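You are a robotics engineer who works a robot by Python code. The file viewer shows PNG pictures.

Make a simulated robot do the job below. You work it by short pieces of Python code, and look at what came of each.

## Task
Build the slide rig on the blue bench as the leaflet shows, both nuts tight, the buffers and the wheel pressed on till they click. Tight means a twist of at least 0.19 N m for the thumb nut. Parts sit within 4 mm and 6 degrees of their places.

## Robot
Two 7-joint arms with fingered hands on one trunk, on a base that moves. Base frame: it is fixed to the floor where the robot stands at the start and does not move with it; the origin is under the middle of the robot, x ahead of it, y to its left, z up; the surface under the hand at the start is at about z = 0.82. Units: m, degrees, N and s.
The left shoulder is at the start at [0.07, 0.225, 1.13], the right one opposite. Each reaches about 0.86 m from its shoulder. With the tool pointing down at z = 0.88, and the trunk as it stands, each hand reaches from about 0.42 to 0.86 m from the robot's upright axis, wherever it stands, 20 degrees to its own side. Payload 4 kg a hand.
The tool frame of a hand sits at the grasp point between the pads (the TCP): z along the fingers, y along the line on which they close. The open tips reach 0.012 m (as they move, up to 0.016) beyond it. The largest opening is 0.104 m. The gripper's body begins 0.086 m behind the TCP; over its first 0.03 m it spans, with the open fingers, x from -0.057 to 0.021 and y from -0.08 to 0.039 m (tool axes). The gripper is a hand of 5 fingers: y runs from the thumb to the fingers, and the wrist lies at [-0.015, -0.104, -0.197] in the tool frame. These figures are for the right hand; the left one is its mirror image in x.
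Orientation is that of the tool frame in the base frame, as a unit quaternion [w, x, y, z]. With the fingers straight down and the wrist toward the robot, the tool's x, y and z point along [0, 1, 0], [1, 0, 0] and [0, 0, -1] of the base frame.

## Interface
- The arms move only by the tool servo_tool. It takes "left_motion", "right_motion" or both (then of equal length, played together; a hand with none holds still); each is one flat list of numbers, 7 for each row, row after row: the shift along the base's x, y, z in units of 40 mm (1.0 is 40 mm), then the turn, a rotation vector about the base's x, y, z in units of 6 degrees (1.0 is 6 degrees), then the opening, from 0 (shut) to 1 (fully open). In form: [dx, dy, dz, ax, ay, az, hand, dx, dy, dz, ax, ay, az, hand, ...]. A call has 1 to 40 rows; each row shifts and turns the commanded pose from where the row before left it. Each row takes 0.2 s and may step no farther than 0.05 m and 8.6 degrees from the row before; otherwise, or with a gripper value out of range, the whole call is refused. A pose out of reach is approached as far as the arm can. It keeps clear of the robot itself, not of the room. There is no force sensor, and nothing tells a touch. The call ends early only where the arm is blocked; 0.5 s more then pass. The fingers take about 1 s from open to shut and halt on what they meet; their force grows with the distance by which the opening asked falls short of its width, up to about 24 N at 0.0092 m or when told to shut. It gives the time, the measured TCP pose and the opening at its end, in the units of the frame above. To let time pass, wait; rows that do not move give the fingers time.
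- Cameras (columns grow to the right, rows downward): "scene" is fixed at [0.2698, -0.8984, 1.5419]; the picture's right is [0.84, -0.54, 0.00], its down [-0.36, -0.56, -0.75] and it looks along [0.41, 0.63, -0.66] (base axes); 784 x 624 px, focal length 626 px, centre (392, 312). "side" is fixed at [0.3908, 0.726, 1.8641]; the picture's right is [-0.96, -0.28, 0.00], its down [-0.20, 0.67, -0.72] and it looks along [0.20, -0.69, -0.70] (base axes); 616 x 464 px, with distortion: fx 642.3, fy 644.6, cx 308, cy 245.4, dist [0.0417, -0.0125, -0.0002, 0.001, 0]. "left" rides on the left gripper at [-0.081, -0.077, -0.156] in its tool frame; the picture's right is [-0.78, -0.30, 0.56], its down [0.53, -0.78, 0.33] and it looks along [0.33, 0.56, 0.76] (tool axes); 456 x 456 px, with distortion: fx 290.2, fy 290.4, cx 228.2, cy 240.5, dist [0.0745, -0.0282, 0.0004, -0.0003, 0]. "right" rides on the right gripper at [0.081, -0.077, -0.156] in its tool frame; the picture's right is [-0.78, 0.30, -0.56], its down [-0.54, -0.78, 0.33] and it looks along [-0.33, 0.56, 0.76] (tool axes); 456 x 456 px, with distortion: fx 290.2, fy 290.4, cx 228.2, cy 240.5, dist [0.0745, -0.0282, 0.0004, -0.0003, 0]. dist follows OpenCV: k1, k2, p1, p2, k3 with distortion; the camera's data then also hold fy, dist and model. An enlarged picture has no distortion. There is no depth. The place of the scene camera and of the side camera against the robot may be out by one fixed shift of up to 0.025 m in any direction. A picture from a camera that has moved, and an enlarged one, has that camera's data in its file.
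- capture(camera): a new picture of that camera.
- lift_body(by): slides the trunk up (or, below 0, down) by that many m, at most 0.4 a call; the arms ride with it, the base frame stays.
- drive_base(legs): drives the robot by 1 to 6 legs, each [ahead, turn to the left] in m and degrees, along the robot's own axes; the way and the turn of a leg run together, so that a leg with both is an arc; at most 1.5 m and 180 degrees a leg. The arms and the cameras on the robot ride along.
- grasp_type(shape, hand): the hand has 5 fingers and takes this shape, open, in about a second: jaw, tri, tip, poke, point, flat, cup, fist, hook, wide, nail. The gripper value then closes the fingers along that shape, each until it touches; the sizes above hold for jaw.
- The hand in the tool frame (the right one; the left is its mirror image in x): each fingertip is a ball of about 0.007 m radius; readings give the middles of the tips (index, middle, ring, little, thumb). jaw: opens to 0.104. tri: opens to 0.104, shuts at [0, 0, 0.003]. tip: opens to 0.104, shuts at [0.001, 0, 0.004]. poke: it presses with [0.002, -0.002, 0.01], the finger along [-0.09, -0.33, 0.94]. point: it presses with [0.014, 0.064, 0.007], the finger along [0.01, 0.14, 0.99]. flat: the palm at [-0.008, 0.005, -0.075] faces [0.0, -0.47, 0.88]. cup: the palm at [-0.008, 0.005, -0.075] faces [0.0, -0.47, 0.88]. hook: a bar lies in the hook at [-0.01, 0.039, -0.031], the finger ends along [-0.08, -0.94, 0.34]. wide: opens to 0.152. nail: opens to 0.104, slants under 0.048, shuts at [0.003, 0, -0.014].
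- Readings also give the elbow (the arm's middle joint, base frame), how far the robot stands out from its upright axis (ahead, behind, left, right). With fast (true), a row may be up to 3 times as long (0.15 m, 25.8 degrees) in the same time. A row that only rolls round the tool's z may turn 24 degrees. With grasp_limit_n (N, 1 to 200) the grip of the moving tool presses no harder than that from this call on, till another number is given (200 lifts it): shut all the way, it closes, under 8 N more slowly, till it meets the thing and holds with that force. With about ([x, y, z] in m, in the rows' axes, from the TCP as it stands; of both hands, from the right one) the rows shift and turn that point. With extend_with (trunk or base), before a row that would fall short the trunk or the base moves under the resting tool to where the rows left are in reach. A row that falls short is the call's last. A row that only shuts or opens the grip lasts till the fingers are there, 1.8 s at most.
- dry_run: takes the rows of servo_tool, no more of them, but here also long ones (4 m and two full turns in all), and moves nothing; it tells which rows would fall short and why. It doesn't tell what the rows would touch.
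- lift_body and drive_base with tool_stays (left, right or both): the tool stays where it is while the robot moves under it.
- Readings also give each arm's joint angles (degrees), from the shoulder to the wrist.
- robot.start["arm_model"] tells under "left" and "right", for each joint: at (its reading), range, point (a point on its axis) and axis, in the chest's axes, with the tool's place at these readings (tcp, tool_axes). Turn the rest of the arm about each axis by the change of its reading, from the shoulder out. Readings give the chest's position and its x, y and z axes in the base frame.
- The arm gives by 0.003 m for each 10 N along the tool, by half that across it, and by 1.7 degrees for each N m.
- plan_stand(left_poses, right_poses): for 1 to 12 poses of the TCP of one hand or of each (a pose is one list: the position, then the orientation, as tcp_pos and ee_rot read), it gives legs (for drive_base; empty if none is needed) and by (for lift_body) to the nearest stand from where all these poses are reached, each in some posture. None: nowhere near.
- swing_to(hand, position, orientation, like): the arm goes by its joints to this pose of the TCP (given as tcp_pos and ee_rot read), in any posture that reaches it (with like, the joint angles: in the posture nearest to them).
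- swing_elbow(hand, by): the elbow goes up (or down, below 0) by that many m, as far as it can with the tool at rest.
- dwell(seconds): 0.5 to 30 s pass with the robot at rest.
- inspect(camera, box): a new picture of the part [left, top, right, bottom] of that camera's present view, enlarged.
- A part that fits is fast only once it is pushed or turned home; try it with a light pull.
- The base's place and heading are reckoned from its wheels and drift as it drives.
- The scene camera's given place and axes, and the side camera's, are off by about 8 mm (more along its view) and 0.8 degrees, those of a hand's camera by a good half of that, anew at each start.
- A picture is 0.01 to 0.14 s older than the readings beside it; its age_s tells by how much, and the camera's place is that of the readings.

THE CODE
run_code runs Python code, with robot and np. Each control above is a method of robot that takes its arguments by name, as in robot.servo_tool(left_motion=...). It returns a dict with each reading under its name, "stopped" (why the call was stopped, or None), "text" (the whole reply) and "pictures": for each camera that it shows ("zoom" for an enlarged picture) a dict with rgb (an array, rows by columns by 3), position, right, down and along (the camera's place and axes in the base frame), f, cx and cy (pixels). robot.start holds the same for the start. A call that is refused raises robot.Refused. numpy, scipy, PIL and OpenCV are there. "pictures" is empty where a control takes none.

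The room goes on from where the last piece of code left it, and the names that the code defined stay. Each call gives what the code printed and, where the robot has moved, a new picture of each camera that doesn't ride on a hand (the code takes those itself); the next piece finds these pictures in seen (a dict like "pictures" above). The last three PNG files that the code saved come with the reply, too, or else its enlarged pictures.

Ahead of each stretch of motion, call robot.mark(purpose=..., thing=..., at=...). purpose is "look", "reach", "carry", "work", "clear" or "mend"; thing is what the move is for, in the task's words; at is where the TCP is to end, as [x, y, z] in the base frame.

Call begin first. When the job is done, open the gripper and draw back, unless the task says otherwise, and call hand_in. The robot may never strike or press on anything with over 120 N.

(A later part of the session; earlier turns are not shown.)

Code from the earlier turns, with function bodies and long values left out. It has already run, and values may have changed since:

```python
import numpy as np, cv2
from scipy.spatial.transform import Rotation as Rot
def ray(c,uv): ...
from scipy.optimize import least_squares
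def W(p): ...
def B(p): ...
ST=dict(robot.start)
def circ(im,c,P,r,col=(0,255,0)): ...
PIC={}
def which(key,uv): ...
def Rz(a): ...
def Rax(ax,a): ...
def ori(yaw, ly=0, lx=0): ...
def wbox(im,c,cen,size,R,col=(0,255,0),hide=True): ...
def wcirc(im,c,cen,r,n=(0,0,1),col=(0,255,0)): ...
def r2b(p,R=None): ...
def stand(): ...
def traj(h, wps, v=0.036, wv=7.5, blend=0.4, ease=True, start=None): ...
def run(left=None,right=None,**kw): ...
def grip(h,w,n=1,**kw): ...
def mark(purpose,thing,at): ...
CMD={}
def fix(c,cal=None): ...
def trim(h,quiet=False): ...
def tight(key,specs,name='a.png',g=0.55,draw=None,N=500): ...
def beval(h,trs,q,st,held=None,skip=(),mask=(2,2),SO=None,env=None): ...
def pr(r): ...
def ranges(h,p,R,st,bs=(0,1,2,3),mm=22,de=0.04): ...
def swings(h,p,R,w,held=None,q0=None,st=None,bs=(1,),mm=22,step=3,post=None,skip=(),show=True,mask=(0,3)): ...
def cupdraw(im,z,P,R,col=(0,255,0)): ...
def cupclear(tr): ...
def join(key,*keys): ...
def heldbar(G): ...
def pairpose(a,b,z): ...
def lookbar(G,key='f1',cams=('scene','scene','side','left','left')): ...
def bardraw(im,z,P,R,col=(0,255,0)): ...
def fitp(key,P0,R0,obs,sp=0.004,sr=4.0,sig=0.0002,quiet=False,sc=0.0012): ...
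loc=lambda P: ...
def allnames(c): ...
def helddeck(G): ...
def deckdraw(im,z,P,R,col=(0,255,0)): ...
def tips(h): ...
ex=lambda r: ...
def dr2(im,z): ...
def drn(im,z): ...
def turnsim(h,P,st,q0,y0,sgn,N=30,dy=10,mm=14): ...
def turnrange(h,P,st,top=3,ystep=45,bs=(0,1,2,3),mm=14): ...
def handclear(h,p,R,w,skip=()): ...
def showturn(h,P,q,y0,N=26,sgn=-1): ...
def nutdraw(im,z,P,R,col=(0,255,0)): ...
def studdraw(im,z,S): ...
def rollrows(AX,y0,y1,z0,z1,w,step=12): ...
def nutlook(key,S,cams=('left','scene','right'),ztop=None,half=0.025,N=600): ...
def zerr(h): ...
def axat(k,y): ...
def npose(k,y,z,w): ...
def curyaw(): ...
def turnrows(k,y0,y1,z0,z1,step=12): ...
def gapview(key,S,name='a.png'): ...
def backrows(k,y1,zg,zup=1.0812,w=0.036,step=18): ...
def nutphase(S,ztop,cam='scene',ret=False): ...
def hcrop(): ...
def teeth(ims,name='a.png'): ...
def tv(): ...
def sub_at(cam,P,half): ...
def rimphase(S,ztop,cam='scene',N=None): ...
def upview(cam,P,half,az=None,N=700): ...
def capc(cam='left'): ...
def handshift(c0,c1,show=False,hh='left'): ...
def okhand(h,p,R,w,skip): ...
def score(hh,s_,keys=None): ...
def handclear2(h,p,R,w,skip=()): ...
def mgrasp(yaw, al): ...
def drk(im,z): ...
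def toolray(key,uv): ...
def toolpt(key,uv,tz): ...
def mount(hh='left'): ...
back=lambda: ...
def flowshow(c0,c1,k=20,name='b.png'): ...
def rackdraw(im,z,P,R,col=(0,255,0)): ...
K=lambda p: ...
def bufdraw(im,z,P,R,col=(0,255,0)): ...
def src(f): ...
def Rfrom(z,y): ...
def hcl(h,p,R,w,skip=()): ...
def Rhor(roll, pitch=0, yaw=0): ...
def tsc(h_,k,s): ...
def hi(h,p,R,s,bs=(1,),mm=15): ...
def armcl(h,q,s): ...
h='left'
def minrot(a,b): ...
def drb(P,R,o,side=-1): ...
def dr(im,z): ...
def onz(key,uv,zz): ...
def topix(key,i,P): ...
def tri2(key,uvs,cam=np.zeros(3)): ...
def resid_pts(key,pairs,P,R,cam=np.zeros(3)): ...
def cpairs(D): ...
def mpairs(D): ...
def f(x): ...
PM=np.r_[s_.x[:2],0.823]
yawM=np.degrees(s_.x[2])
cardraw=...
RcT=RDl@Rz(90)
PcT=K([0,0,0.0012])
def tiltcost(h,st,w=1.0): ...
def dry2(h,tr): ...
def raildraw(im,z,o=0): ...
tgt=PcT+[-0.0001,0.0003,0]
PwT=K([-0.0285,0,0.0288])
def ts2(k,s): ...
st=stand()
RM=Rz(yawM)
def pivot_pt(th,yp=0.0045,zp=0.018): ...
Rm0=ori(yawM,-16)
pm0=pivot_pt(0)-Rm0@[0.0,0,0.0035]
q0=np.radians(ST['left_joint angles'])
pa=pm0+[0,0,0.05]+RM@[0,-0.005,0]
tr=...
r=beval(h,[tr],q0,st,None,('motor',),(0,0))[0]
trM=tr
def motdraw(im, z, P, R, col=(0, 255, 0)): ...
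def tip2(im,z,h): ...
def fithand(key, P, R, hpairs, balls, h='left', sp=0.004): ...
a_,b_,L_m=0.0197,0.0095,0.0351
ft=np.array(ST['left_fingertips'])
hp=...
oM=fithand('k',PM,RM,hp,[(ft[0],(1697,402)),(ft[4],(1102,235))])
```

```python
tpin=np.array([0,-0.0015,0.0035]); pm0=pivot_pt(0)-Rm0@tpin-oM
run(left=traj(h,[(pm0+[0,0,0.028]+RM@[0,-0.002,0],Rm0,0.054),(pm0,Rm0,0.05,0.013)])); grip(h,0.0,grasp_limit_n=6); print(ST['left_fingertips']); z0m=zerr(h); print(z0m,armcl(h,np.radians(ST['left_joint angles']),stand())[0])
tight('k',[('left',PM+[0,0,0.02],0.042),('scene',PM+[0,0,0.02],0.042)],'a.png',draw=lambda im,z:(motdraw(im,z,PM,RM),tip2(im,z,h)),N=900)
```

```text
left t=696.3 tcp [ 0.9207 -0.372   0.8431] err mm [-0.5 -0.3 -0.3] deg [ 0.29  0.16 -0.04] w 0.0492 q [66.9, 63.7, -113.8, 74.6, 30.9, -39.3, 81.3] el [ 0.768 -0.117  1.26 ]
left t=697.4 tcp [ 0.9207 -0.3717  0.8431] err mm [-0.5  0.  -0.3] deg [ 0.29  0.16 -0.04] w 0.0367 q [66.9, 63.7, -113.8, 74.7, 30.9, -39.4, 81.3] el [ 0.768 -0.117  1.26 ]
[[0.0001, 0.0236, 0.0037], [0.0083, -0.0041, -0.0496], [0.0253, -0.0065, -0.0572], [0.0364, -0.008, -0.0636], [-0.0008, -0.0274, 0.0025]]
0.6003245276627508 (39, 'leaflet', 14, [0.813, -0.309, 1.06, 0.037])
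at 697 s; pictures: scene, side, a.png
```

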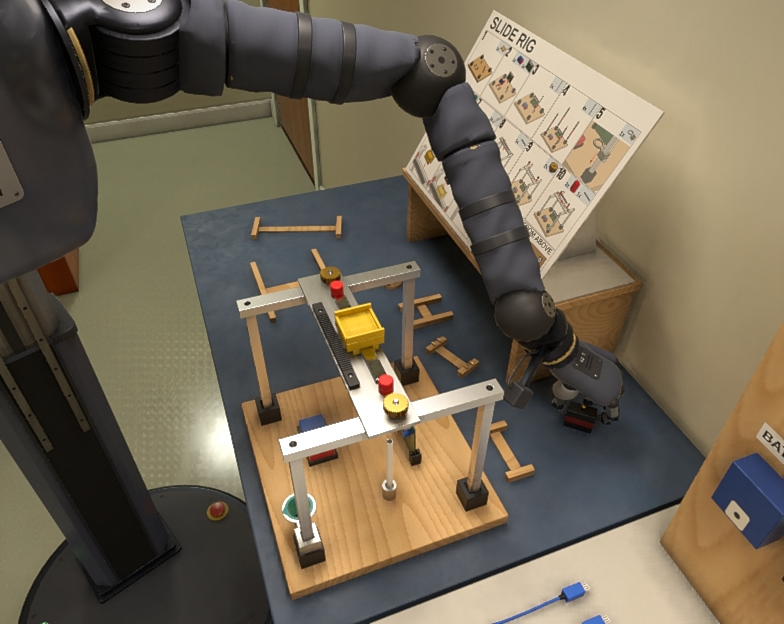

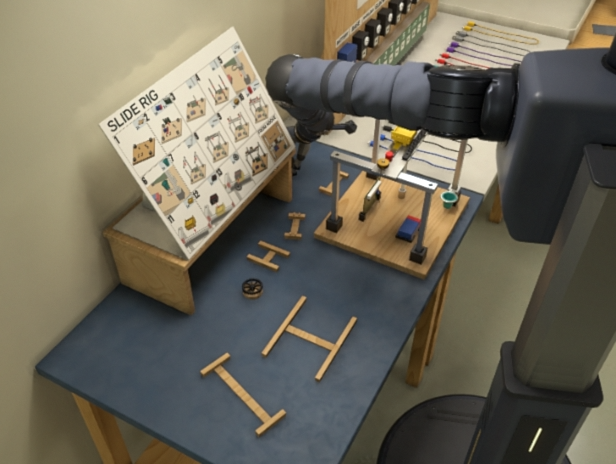

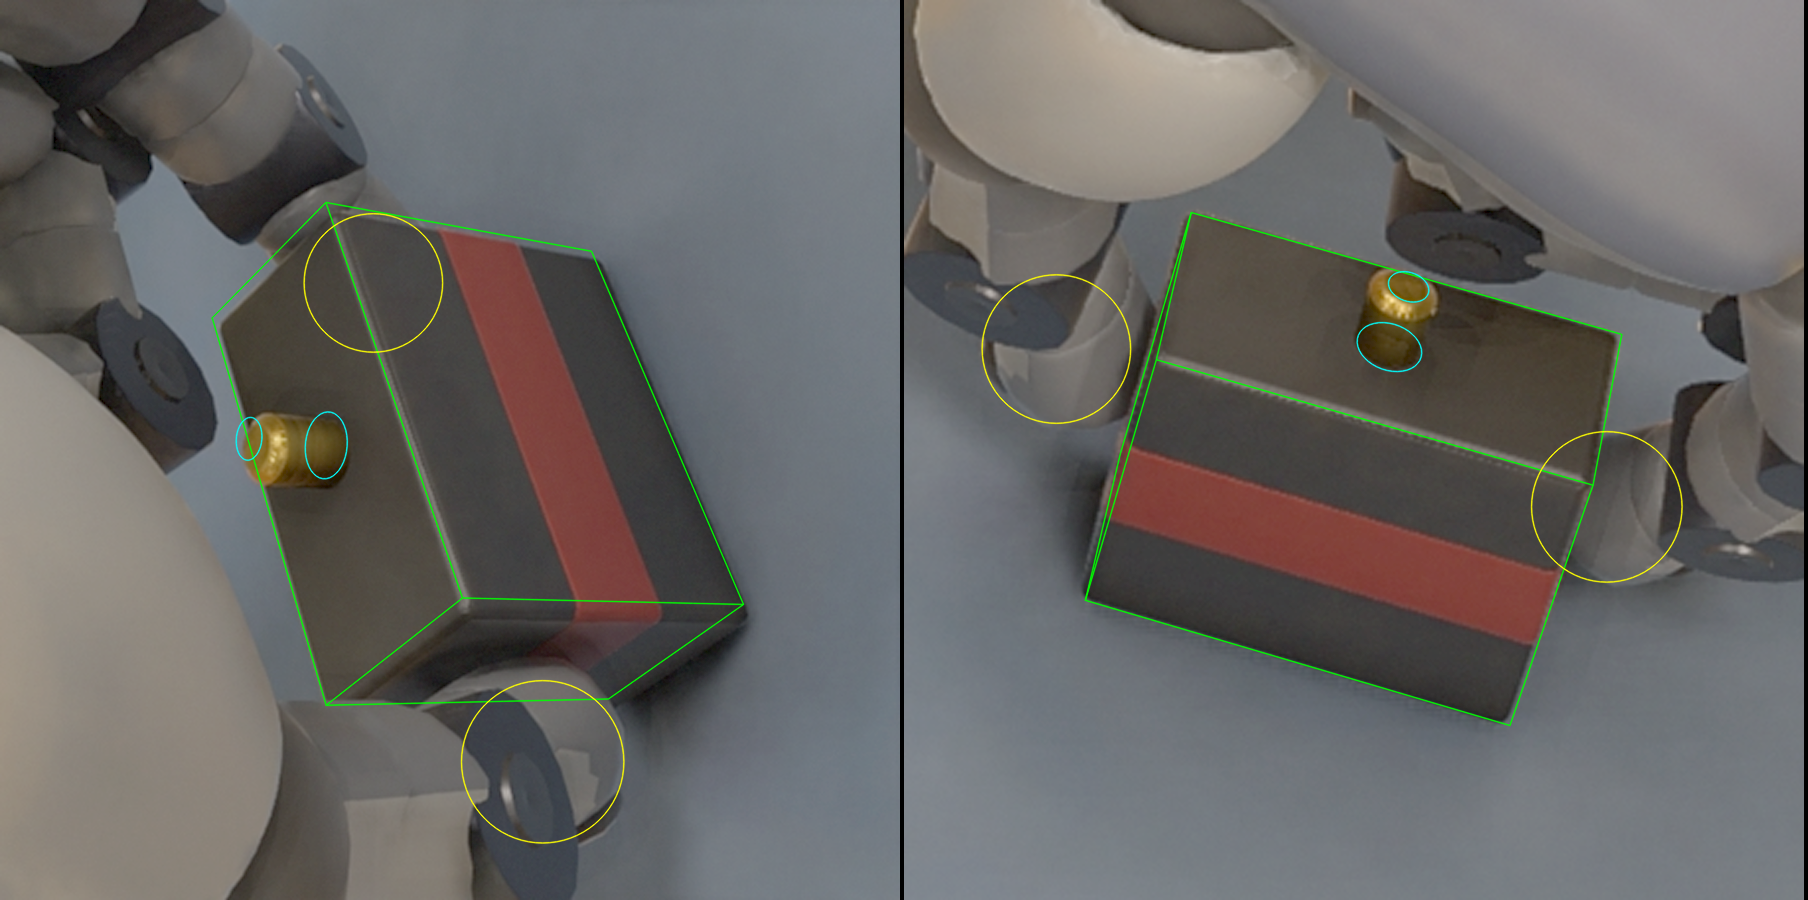

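```python
mark('work','motor',pivot_pt(90))
def pv(th,dz=0.0006):
    R=ori(yawM,-16+4*th/90); return (pivot_pt(th)-R@tpin-oM-[0,0,dz]+RM@[-0.0004,0,0],R,0.0)
def mpose(th):
    E=np.array([0,-0.0095,0]); Rt=Rax([1,0,0],th); return PM+RM@(E-Rt@E),RM@Rt
run(left=[pv(th) for th in (4,12,22,32,40)]); print(ST['left_fingertips'],zerr(h))
tight('k',[('left',pivot_pt(40),0.042),('scene',pivot_pt(40),0.042)],'a.png',draw=lambda im,z:(motdraw(im,z,*mpose(40)),tip2(im,z,h)),N=900)
```

```text
left t=698.9 tcp [ 0.9108 -0.3834  0.8474] err mm [-0.1 -1.1 -0.2] deg [ 0.2   0.02 -0.13] w 0.0343 q [67.1, 63.6, -112.9, 75.9, 31.1, -39.7, 81.9] el [ 0.772 -0.12   1.258]
[[-0.0014, 0.0243, 0.0045], [0.0093, -0.0023, -0.0591], [0.0257, -0.0063, -0.0644], [0.0371, -0.006, -0.0698], [-0.0009, -0.0266, 0.0032]] -0.30136190214010333
at 699 s; pictures: scene, side, a.png
```

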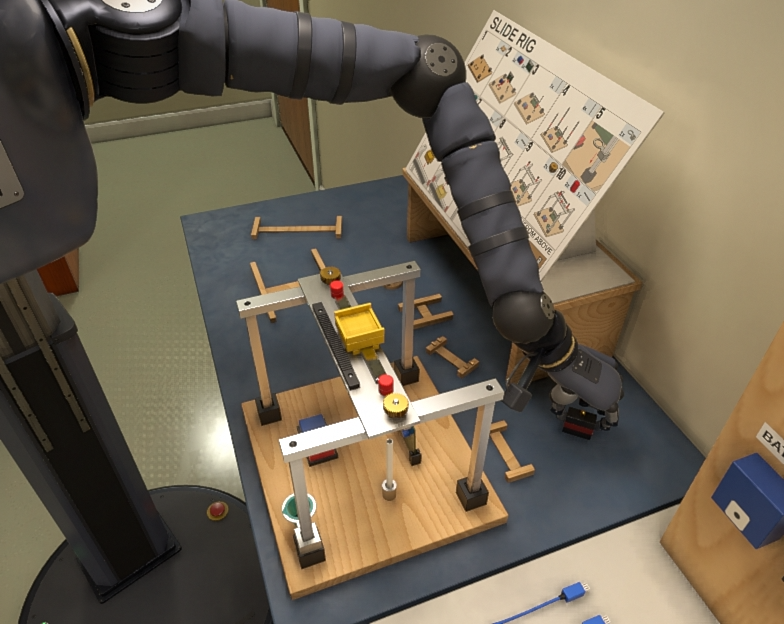

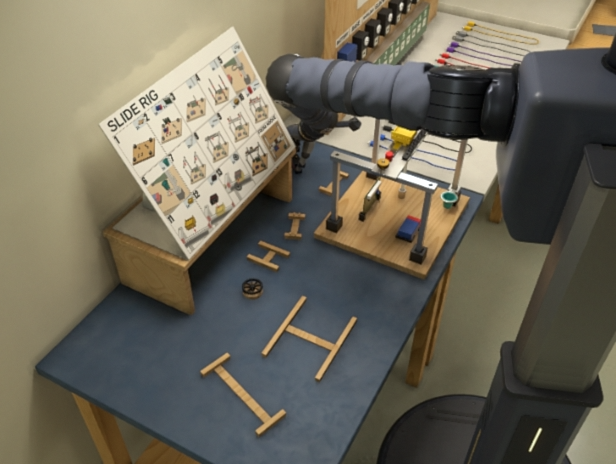

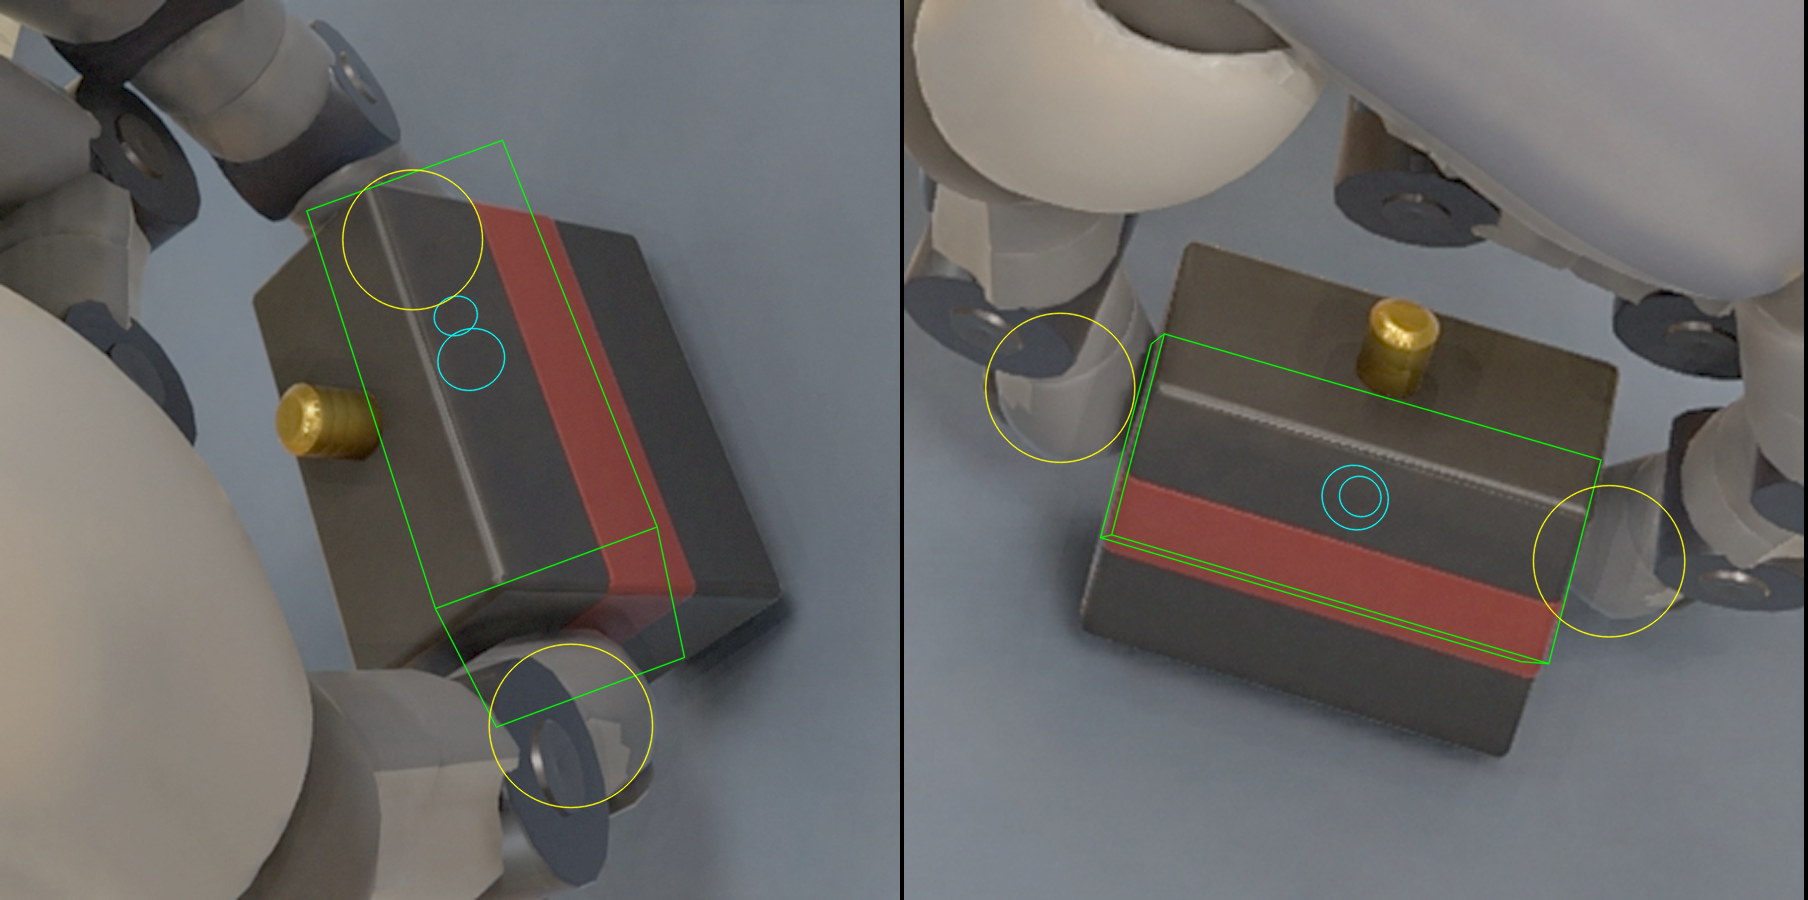

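```python
PIC['mo2']=PIC['k']
hp=[((a_,b_,L_m),(252,300)),((a_,-b_,L_m),(371,187)),((-a_,-b_,L_m),(502,583)),((a_,-b_,0),(635,234)),((-a_,-b_,0),(783,594)),((0,0,0.0436),(290,419))]
sc_=[((-a_,b_,L_m),(1186,241)),((a_,b_,L_m),(1620,367)),((-a_,-b_,L_m),(1152,385)),((a_,-b_,L_m),(1591,514)),((-a_,-b_,0),(1080,628)),((a_,-b_,0),(1506,757)),((0,0,0.0436),(1406,316))]
def fittool(key,pairs,P0,R0,sp=0.003,sr=4):
    def f(x):
        R=Rot.from_rotvec(x[3:]).as_matrix()@R0; r=[]
        for X,uv in pairs:
            c,d=toolray(key,uv); d=d/np.linalg.norm(d); r+=list(np.cross(P0+x[:3]+R@np.array(X)-c,d)/0.0003)
        return np.r_[r,x[:3]/sp,x[3:]/np.radians(sr)]
    s=least_squares(f,np.zeros(6),x_scale=0.001); sd=np.sqrt(np.diag(np.linalg.inv(s.jac.T@s.jac)))
    print('tool fit d',(s.x[:3]*1000).round(1),np.degrees(s.x[3:]).round(1),'sd',(sd[:3]*1000).round(1),np.degrees(sd[3:]).round(1),'rms',np.sqrt((s.fun[:-6]**2).mean()).round(2))
    return P0+s.x[:3],Rot.from_rotvec(s.x[3:]).as_matrix()@R0
Pt0=Rm0.T@(PM-pm0-oM); Rt0=Rm0.T@RM
Pt,Rt_=fittool('k',hp,Pt0,Rt0,sp=0.0012); ft=np.array(ST['left_fingertips'])
print('pads in motor frame',((ft[[0,4]]-Pt)@Rt_*1000).round(1),'shaft in tool',Rt_[:,2].round(3))
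for ly in (-100,-95,-90,-85,-80,-70):
    R=ori(-90,ly); p=K([0.002,0,0.0193+0.0184])-R@tpin
    print(ly,R[:,2].round(2),handclear2(h,p,R,0.04,('carrR',)),handclear2(h,p,R,0.055,('carrR',)),handclear2(h,p,R,0.04,('carrR','rackR','deck','rail')),ranges(h,p,R,(0.08,-0.12,-17,1.33),mm=20))
print('wheel',handclear2(h,PwT,Rhor(168),0.06,('carrR','rackR','deck','rail')))
```

```text
tool fit d [0.5 0.5 0.9] [0.2 0.4 0.1] sd [0.4 0.4 0.7] [0.5 0.5 0.4] rms 0.41
pads in motor frame [[ 25.3   2.8  17.5]
 [-25.6   2.9  18.7]] shaft in tool [ 0.269  0.003 -0.963]
-100 [0.98 0.   0.17] 12:rackR 12:rackR 17:barL b1 psi 20..65 best 65 m40 [48, 17, -91, 102, -53, -67, 2]
-95 [1.   0.   0.09] 16:rackR 16:rackR 25:barL b1 psi 20..110 best 59 m39 [45, 17, -86, 104, -48, -65, -2]
-90 [ 1.  0. -0.] 19:rackR 19:rackR 34:barL b0 psi 20..25 best 20 m24 [17, 6, -53, 106, 133, 42, 148] | b1 psi 20..110 best 45 m37 [34, 15, -72, 106, -45, -57, -14]
-85 [ 1.    0.   -0.09] 22:rackR 22:rackR 37:bufR b0 psi 20..25 best 25 m22 [21, 8, -55, 108, 141, 49, 148] | b1 psi 20..110 best 40 m35 [32, 13, -67, 108, -38, -57, -20]
-80 [ 0.98  0.   -0.17] 22:rail 22:rail 38:bufR b1 psi 20..115 best 40 m34 [33, 13, -65, 110, -31, -59, -22]
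-70 [ 0.94  0.   -0.34] 22:rail 22:rail 40:bufR b1 psi 14..119 best 35 m32 [32, 10, -59, 111, -18, -63, -29]
wheel 36:bufL
at 699 s; pictures: none, as the robot has not moved
```

```python
print(r2b(*CMD[h])[0])
for yw in (-42.5,-30,-55):
  for ly in (0,6):
    print('yaw',yw,'ly',ly)
    for v_ in (-0.385,-0.41,-0.435,-0.46):
        print('  ',v_,[(u_,handclear2(h,(u_,v_,0.8445),ori(yw,ly),0.05,('motor',))) for u_ in (0.87,0.89,0.91,0.93,0.95)])
```

```text
[ 0.9109 -0.3823  0.8476]
yaw -42.5 ly 0
   -0.385 [(0.87, '13:shelf'), (0.89, '8:leaflet'), (0.91, '-1:leaflet'), (0.93, '-7:leaflet'), (0.95, '-15:leaflet')]
   -0.41 [(0.87, '15:PFR'), (0.89, '29:leaflet'), (0.91, '23:leaflet'), (0.93, '15:leaflet'), (0.95, '10:leaflet')]
   -0.435 [(0.87, '12:PFR'), (0.89, '32:PFR'), (0.91, '45:leaflet'), (0.93, '38:leaflet'), (0.95, '35:leaflet')]
   -0.46 [(0.87, '19:PFR'), (0.89, '37:PFR'), (0.91, '56:PFR'), (0.93, '61:gusset'), (0.95, '44:wall')]
yaw -42.5 ly 6
   -0.385 [(0.87, '-2:shelf'), (0.89, '-9:leaflet'), (0.91, '-17:leaflet'), (0.93, '-27:leaflet'), (0.95, '-30:leaflet')]
   -0.41 [(0.87, '21:leaflet'), (0.89, '12:leaflet'), (0.91, '3:leaflet'), (0.93, '-5:leaflet'), (0.95, '-5:leaflet')]
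   -0.435 [(0.87, '24:PFR'), (0.89, '33:leaflet'), (0.91, '25:leaflet'), (0.93, '20:leaflet'), (0.95, '19:leaflet')]
   -0.46 [(0.87, '25:PFR'), (0.89, '44:barR'), (0.91, '48:leaflet'), (0.93, '45:leaflet'), (0.95, '38:wall')]
yaw -30 ly 0
   -0.385 [(0.87, '19:PFR'), (0.89, '20:shelf'), (0.91, '17:leaflet'), (0.93, '11:leaflet'), (0.95, '6:leaflet')]
   -0.41 [(0.87, '17:PFR'), (0.89, '37:PFR'), (0.91, '40:leaflet'), (0.93, '36:leaflet'), (0.95, '30:leaflet')]
   -0.435 [(0.87, '23:PFR'), (0.89, '41:PFR'), (0.91, '60:PFR'), (0.93, '59:leaflet'), (0.95, '48:wall')]
   -0.46 [(0.87, '33:barR'), (0.89, '51:barR'), (0.91, '69:gusset'), (0.93, '68:wall'), (0.95, '48:wall')]
yaw -30 ly 6
   -0.385 [(0.87, '11:shelf'), (0.89, '5:shelf'), (0.91, '-1:leaflet'), (0.93, '-6:leaflet'), (0.95, '-15:leaflet')]
   -0.41 [(0.87, '26:PFR'), (0.89, '29:leaflet'), (0.91, '22:leaflet'), (0.93, '15:leaflet'), (0.95, '9:leaflet')]
   -0.435 [(0.87, '26:PFR'), (0.89, '45:barR'), (0.91, '46:leaflet'), (0.93, '38:leaflet'), (0.95, '34:leaflet')]
   -0.46 [(0.87, '35:barR'), (0.89, '51:barR'), (0.91, '68:leaflet'), (0.93, '62:leaflet'), (0.95, '44:wall')]
yaw -55 ly 0
   -0.385 [(0.87, '1:shelf'), (0.89, '-8:leaflet'), (0.91, '-14:leaflet'), (0.93, '-27:leaflet'), (0.95, '-27:leaflet')]
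   -0.41 [(0.87, '22:leaflet'), (0.89, '14:leaflet'), (0.91, '3:leaflet'), (0.93, '-3:leaflet'), (0.95, '-3:leaflet')]
   -0.435 [(0.87, '17:PFR'), (0.89, '33:leaflet'), (0.91, '26:leaflet'), (0.93, '22:leaflet'), (0.95, '22:leaflet')]
   -0.46 [(0.87, '14:PFR'), (0.89, '34:PFR'), (0.91, '50:leaflet'), (0.93, '47:leaflet'), (0.95, '41:wall')]
yaw -55 ly 6
   -0.385 [(0.87, '-14:leaflet'), (0.89, '-24:leaflet'), (0.91, '-33:leaflet'), (0.93, '-34:leaflet'), (0.95, '-16:leaflet')]
   -0.41 [(0.87, '5:leaflet'), (0.89, '-6:leaflet'), (0.91, '-15:leaflet'), (0.93, '-15:leaflet'), (0.95, '-7:leaflet')]
   -0.435 [(0.87, '24:leaflet'), (0.89, '15:leaflet'), (0.91, '10:leaflet'), (0.93, '10:leaflet'), (0.95, '15:leaflet')]
   -0.46 [(0.87, '28:PFR'), (0.89, '38:leaflet'), (0.91, '35:leaflet'), (0.93, '35:leaflet'), (0.95, '34:wall')]
at 699 s; pictures: none, as the robot has not moved
```

```python
PM2=np.array([0.913,-0.455,0.823]); RM2=RM.copy()
Rh=RM2@Rt_.T; ph=PM2-Rh@Pt-oM; p_,R_=r2b(*CMD[h])
Rm1=ori(yawM,12); pin1=PM2+RM2@[0,0.0058,0.018]; tpin1=np.array([-0.0008,-0.0012,0.0036]); pm1=pin1-Rm1@tpin1-oM
print(ph,handclear2(h,ph,Rh,0.05,('motor',)),pm1,handclear2(h,pm1,Rm1,0.05,('motor',)))
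mark('mend','motor',ph)
tr=traj(h,[((p_+ph)/2+[0,0,0.008],Rh,0.0),(ph+[0,0,0.006],Rh,0.0),(ph-[0,0,0.0003],Rh,0.0,0.004)],v=0.024)
tr2=traj(h,[(pm1,Rm1,0.05)],start=(ph,Rh,0.05))
r=beval(h,[tr+tr2],np.radians(ST['left_joint angles']),st,None,('motor','bench'),(0,0))[0]; pr(r)
if r['hand']>0.015 and r['arm']>0.03:
    run(left=tr); print(zerr(h),ST['left_fingertips'])
    tight('k',[('left',PM2+[0,0,0.02],0.042),('scene',PM2+[0,0,0.02],0.042)],'a.png',draw=lambda im,z:(motdraw(im,z,PM2,RM2),tip2(im,z,h)),N=800)
```

```text
[ 0.915  -0.4526  0.8441] 46:PFR [ 0.9181 -0.4495  0.8434] 19:leaflet
{'m': 28, 'mend': 28, 'hand': 27, 'arm': 8, 'body': 80, 'other': 1000, 'travel': 173, 'jump': 14, 'n': 14, 'e': 0} [  68.   58. -119.   56.   81.   -7.   52.]
at 699 s; pictures: none, as the robot has not moved
```

```python
q0=np.radians(ST['left_joint angles'])
for u_,v_ in ((0.90,-0.455),(0.90,-0.475),(0.915,-0.475),(0.885,-0.475)):
  for yw in (yawM,-35):
    o=[]
    for ly in (0,4,8):
        P2=np.array([u_,v_,0.823]); R2=Rz(yw); Rh=R2@Rt_.T; ph=P2-Rh@Pt-oM; R1=ori(yw,ly); p1=P2+R2@[0,0.0058,0.018]-R1@tpin1-oM
        t1=traj(h,[((p_+ph)/2+[0,0,0.008],Rh,0.0),(ph,Rh,0.0)],v=0.024); t2=traj(h,[(p1,R1,0.05)],start=(ph,Rh,0.05))
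        r=beval(h,[t1+t2],q0,st,None,('motor','bench'),(2,0))[0]; o.append((ly,round(r['hand']*1000),round(r['arm']*1000),int(np.degrees(r['Q'][-1][5]))))
    print(u_,v_,round(yw),o)
```

```text
0.9 -0.455 -43 [(0, 22, 45, -24), (4, 22, 37, -20), (8, 22, 25, -15)]
0.9 -0.455 -35 [(0, 32, 35, -31), (4, 32, 35, -27), (8, 32, 35, -22)]
0.9 -0.475 -43 [(0, 23, 36, -24), (4, 23, 36, -20), (8, 23, 36, -15)]
0.9 -0.475 -35 [(0, 32, 29, -31), (4, 32, 29, -27), (8, 32, 29, -22)]
0.915 -0.475 -43 [(0, 29, 49, -22), (4, 29, 41, -18), (8, 29, 30, -13)]
0.915 -0.475 -35 [(0, 37, 42, -29), (4, 37, 42, -24), (8, 37, 39, -20)]
0.885 -0.475 -43 [(0, 17, 24, -27), (4, 17, 24, -22), (8, 17, 24, -17)]
0.885 -0.475 -35 [(0, 26, 16, -33), (4, 26, 16, -29), (8, 26, 16, -24)]
at 699 s; pictures: none, as the robot has not moved
```

```python
PM2=np.array([0.912,-0.465,0.823]); yw2=-35; RM2=Rz(yw2)
Rh=RM2@Rt_.T; ph=PM2-Rh@Pt-oM
Rm1=ori(yw2,8); pin1=PM2+RM2@[0,0.0058,0.018]; pm1=pin1-Rm1@tpin1-oM
mark('mend','motor',ph)
tr=traj(h,[((p_+ph)/2+[0,0,0.008],minrot(R_[:,1],R_[:,1]+Rh[:,1])@R_,0.0),(ph+[0,0,0.006],Rh,0.0),(ph-[0,0,0.0003],Rh,0.0,0.004)],v=0.024)
tr2=traj(h,[(pm1,Rm1,0.05)],start=(ph,Rh,0.05))
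r=beval(h,[tr+tr2],q0,st,None,('motor','bench'),(0,0))[0]; pr(r)
if r['hand']>0.015 and r['arm']>0.028:
    run(left=tr); print(zerr(h),ST['left_fingertips'])
    tight('k',[('left',PM2+[0,0,0.02],0.042),('scene',PM2+[0,0,0.02],0.042)],'a.png',draw=lambda im,z:(motdraw(im,z,PM2,RM2),tip2(im,z,h)),N=800)
```

```text
{'m': 35, 'mend': 41, 'hand': 29, 'arm': 35, 'body': 80, 'other': 1000, 'travel': 119, 'jump': 7, 'n': 14, 'e': 0} [  63.   57. -106.   59.   50.  -21.   80.]
left t=700.8 tcp [ 0.9151 -0.4623  0.8452] err mm [ 1.3 -0.1  1.4] deg [ 0.23  0.07 -0.2 ] w 0.0346 q [68.0, 47.7, -111.9, 57.0, 44.1, -44.6, 77.2] el [ 0.741 -0.204  1.233]
0.44307114744657206 [[-0.0014, 0.0243, 0.0045], [0.0093, -0.0023, -0.0591], [0.0254, -0.0045, -0.0664], [0.0371, -0.006, -0.0698], [-0.0009, -0.0266, 0.0032]]
at 701 s; pictures: scene, side, a.png
```

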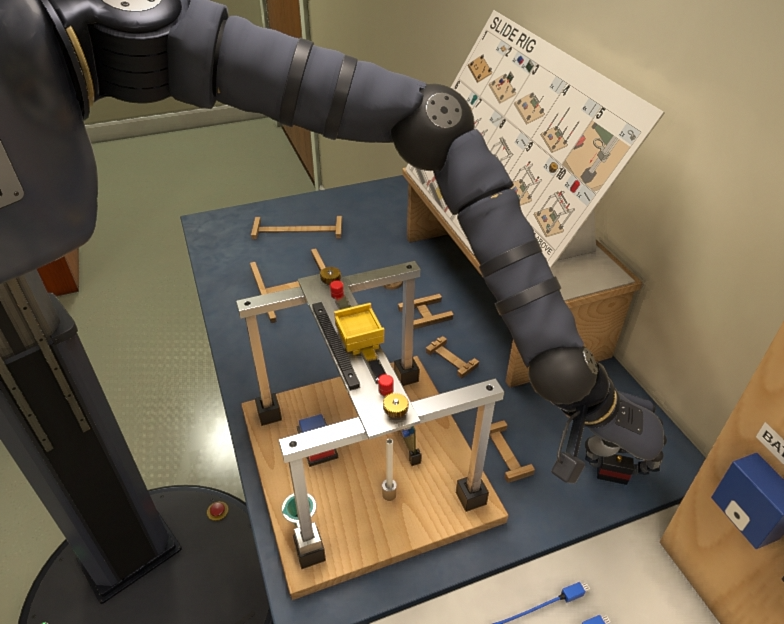

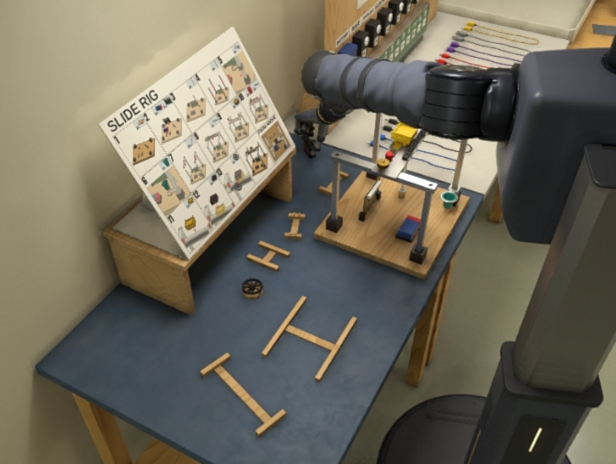

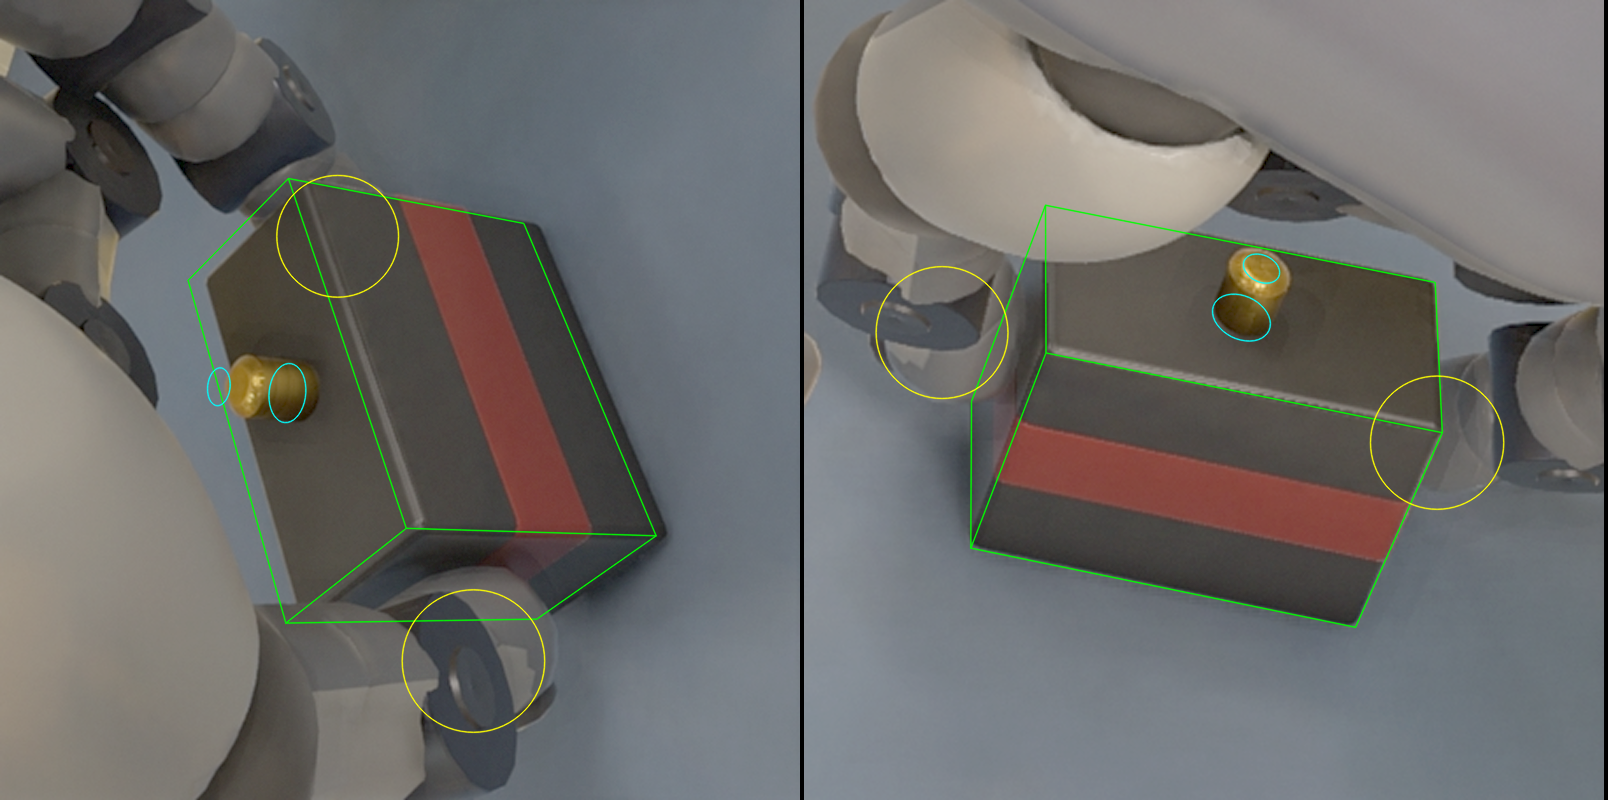

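```python
grip(h,0.05); run(left=traj(h,[(pm1,Rm1,0.05)])); print(ST['left_fingertips'],armcl(h,np.radians(ST['left_joint angles']),stand())[0])
tight('k',[('left',PM2+[0,0,0.02],0.042),('scene',PM2+[0,0,0.02],0.042)],'a.png',draw=lambda im,z:(motdraw(im,z,PM2,RM2),tip2(im,z,h)),N=900)
tight('k2',[('side',PM2+[0,0,0.02],0.045)],'b.png',draw=lambda im,z:(motdraw(im,z,PM2,RM2),tip2(im,z,h)),N=700)
```

```text
left t=702.3 tcp [ 0.9151 -0.4624  0.845 ] err mm [ 1.3 -0.1  1.2] deg [ 0.22  0.09 -0.24] w 0.0503 q [68.0, 47.7, -111.9, 57.0, 44.1, -44.6, 77.2] el [ 0.741 -0.204  1.233]
left t=704.0 tcp [ 0.9159 -0.4587  0.8441] err mm [-0.5  0.3  0.6] deg [ 0.16 -0.05 -0.12] w 0.0501 q [64.7, 57.3, -109.0, 59.5, 49.9, -20.3, 81.2] el [ 0.76  -0.151  1.24 ]
[[-0.0001, 0.032, 0.0042], [0.0095, -0.0031, -0.0481], [0.025, -0.0071, -0.0561], [0.0353, -0.008, -0.0614], [-0.0004, -0.0339, 0.0034]] (35, 'leaflet', 13, [0.835, -0.319, 1.08, 0.038])
at 704 s; pictures: scene, side, a.png, b.png
```

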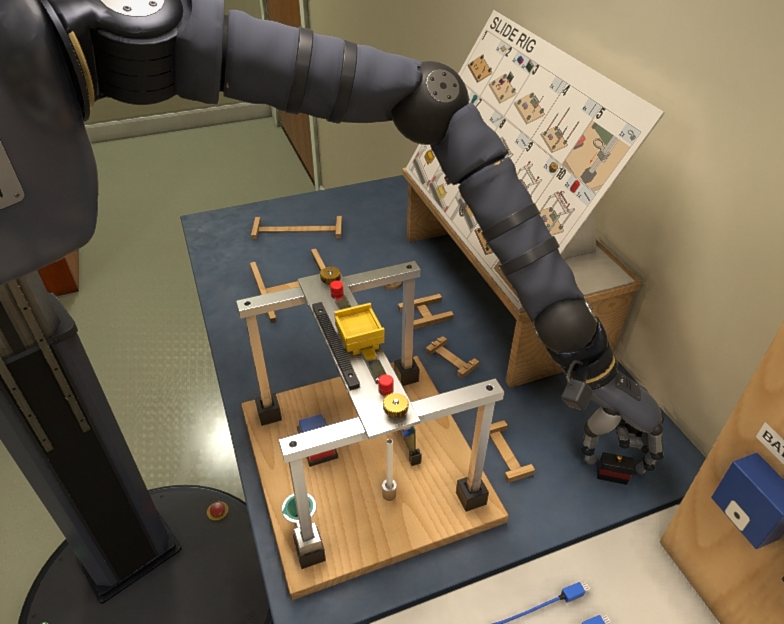

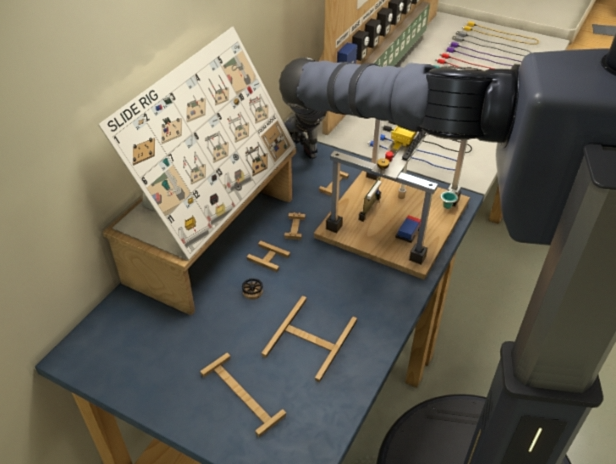

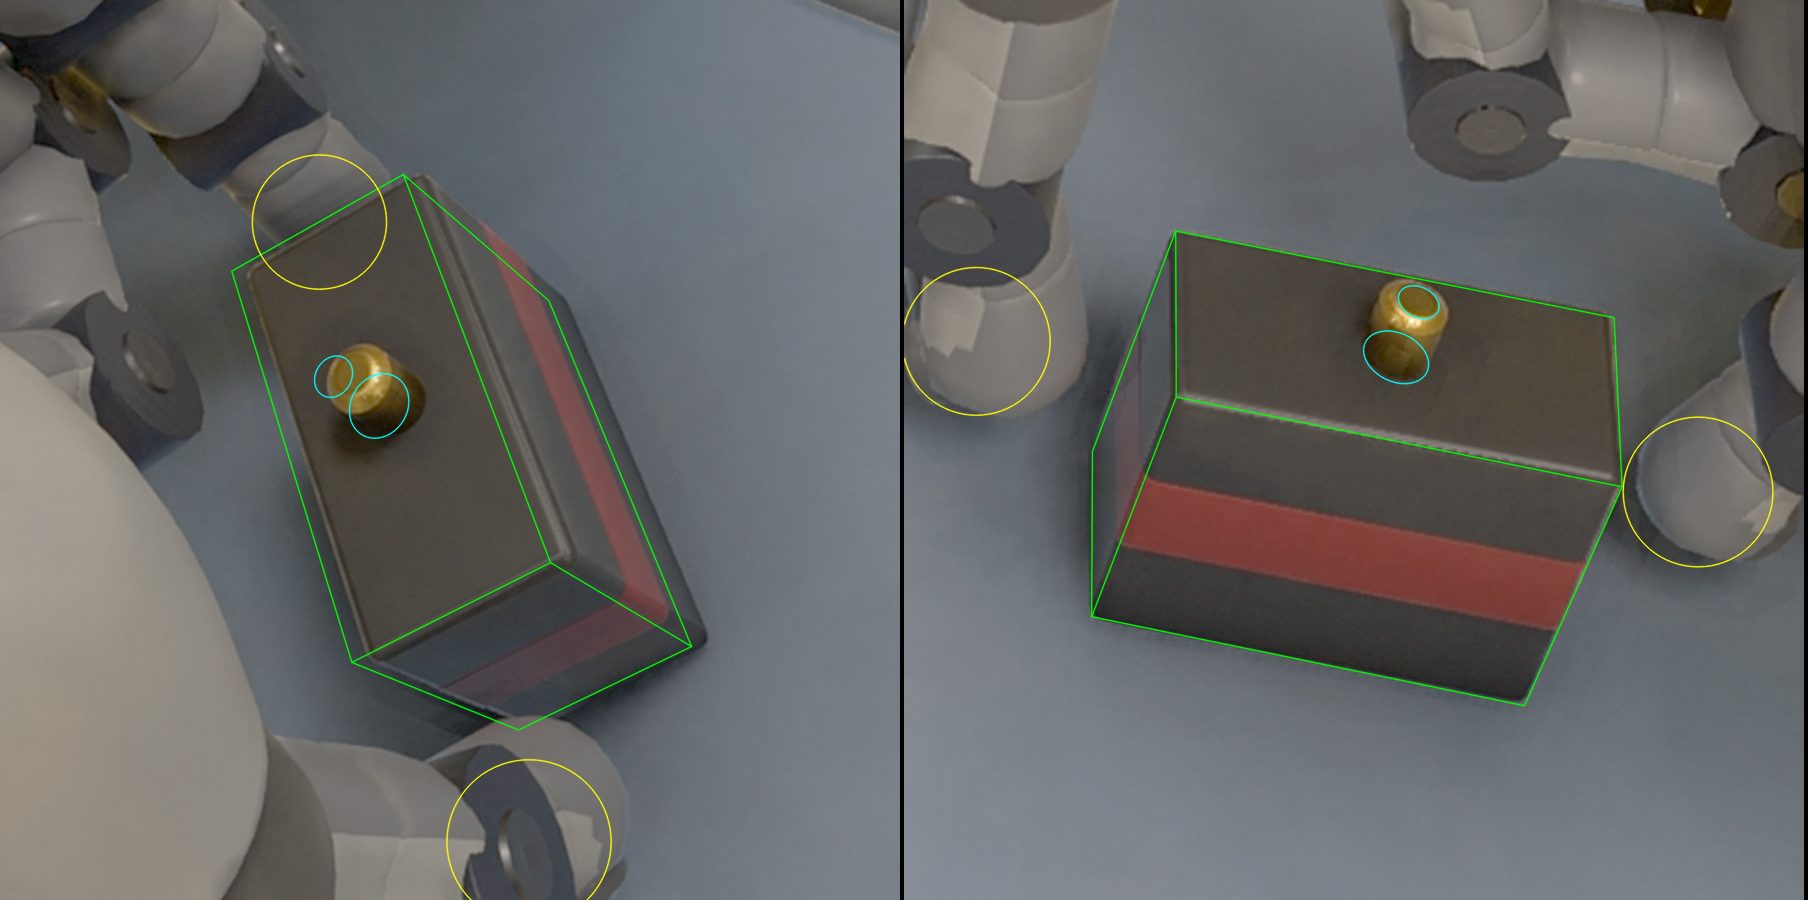

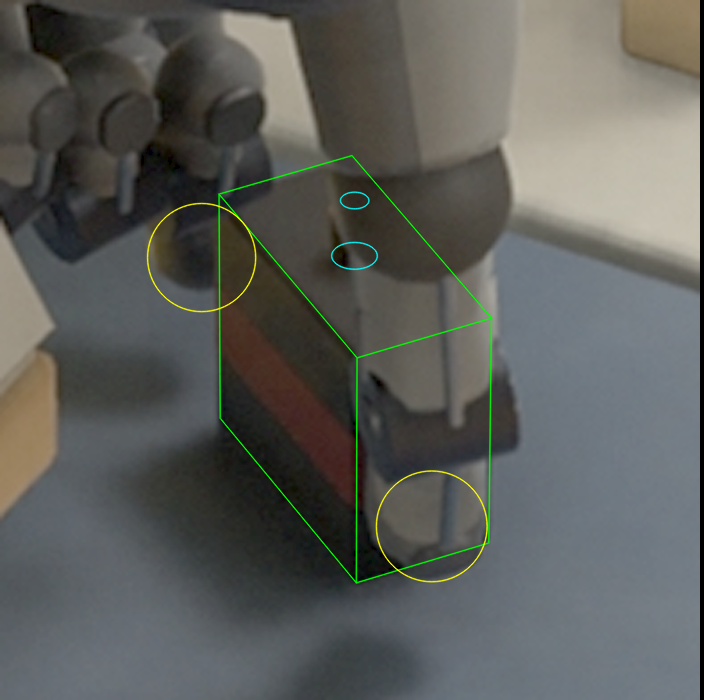

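```python
hp=[((a_,b_,L_m),(246,272)),((a_,-b_,L_m),(424,172)),((-a_,-b_,L_m),(574,557)),((-a_,b_,L_m),(370,660)),((a_,-b_,0),(566,300)),((-a_,-b_,0),(710,641)),((0,0,0.0436),(350,375))]
ft=np.array(ST['left_fingertips']); p_,R_=r2b(*CMD[h])
oM=fithand('k',PM2,RM2,hp,[(ft[0],(1710,484)),(ft[4],(1000,338))])
Pt,Rt_=fittool('k',hp,R_.T@(PM2-p_-oM),R_.T@RM2,sp=0.0012)
print('pads in motor frame',((np.array([[-0.0007,0.024,0.0041],[-0.0008,-0.027,0.003]])-Pt)@Rt_*1000).round(1),((ft[[0,4]]-Pt)@Rt_*1000).round(1),'shaft in tool',Rt_[:,2].round(3))
```

```text
real-cmd [ 0.1 -1.5  1.3] [ 0.26 -0.3  -0.34] sd [0.4 0.1 0.6] rms 0.67
tool fit d [-0.4 -0.3 -0.5] [ 0.2 -0.4 -0.7] sd [0.3 0.4 0.7] [0.4 0.4 0.4] rms 0.52
pads in motor frame [[ 25.4   4.9  17.4]
 [-25.6   5.5  18.2]] [[ 33.4   5.3  17.2]
 [-32.5   5.9  17.8]] shaft in tool [-0.132  0.005 -0.991]
at 704 s; pictures: none, as the robot has not moved
```

```python
p1=p_+RM2@[-0.0004,0.0005,0]
run(left=[(p1,R_,0.044)]); grip(h,0.0,grasp_limit_n=12); print(ST['left_fingertips'])
tight('k',[('left',PM2+[0,0,0.02],0.042),('scene',PM2+[0,0,0.02],0.042)],'a.png',draw=lambda im,z:(motdraw(im,z,PM2,RM2) if z['cam']!='left' else None),N=900)
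```

```text
left t=704.9 tcp [ 0.9163 -0.4583  0.8429] err mm [-0.   0.  -0.6] deg [ 0.22 -0.15 -0.12] w 0.0440 q [64.7, 57.3, -109.0, 59.5, 49.9, -20.3, 81.2] el [ 0.76  -0.151  1.24 ]
left t=706.2 tcp [ 0.9164 -0.4584  0.8429] err mm [ 0.1 -0.  -0.6] deg [ 0.22 -0.15 -0.12] w 0.0354 q [64.7, 57.3, -109.0, 59.5, 49.9, -20.3, 81.2] el [ 0.76  -0.151  1.24 ]
[[0.0006, 0.0238, 0.0037], [0.0091, -0.0024, -0.0536], [0.0251, -0.0072, -0.06], [0.0361, -0.0083, -0.0654], [0.0006, -0.0251, 0.0033]]
at 706 s; pictures: scene, side, a.png
```

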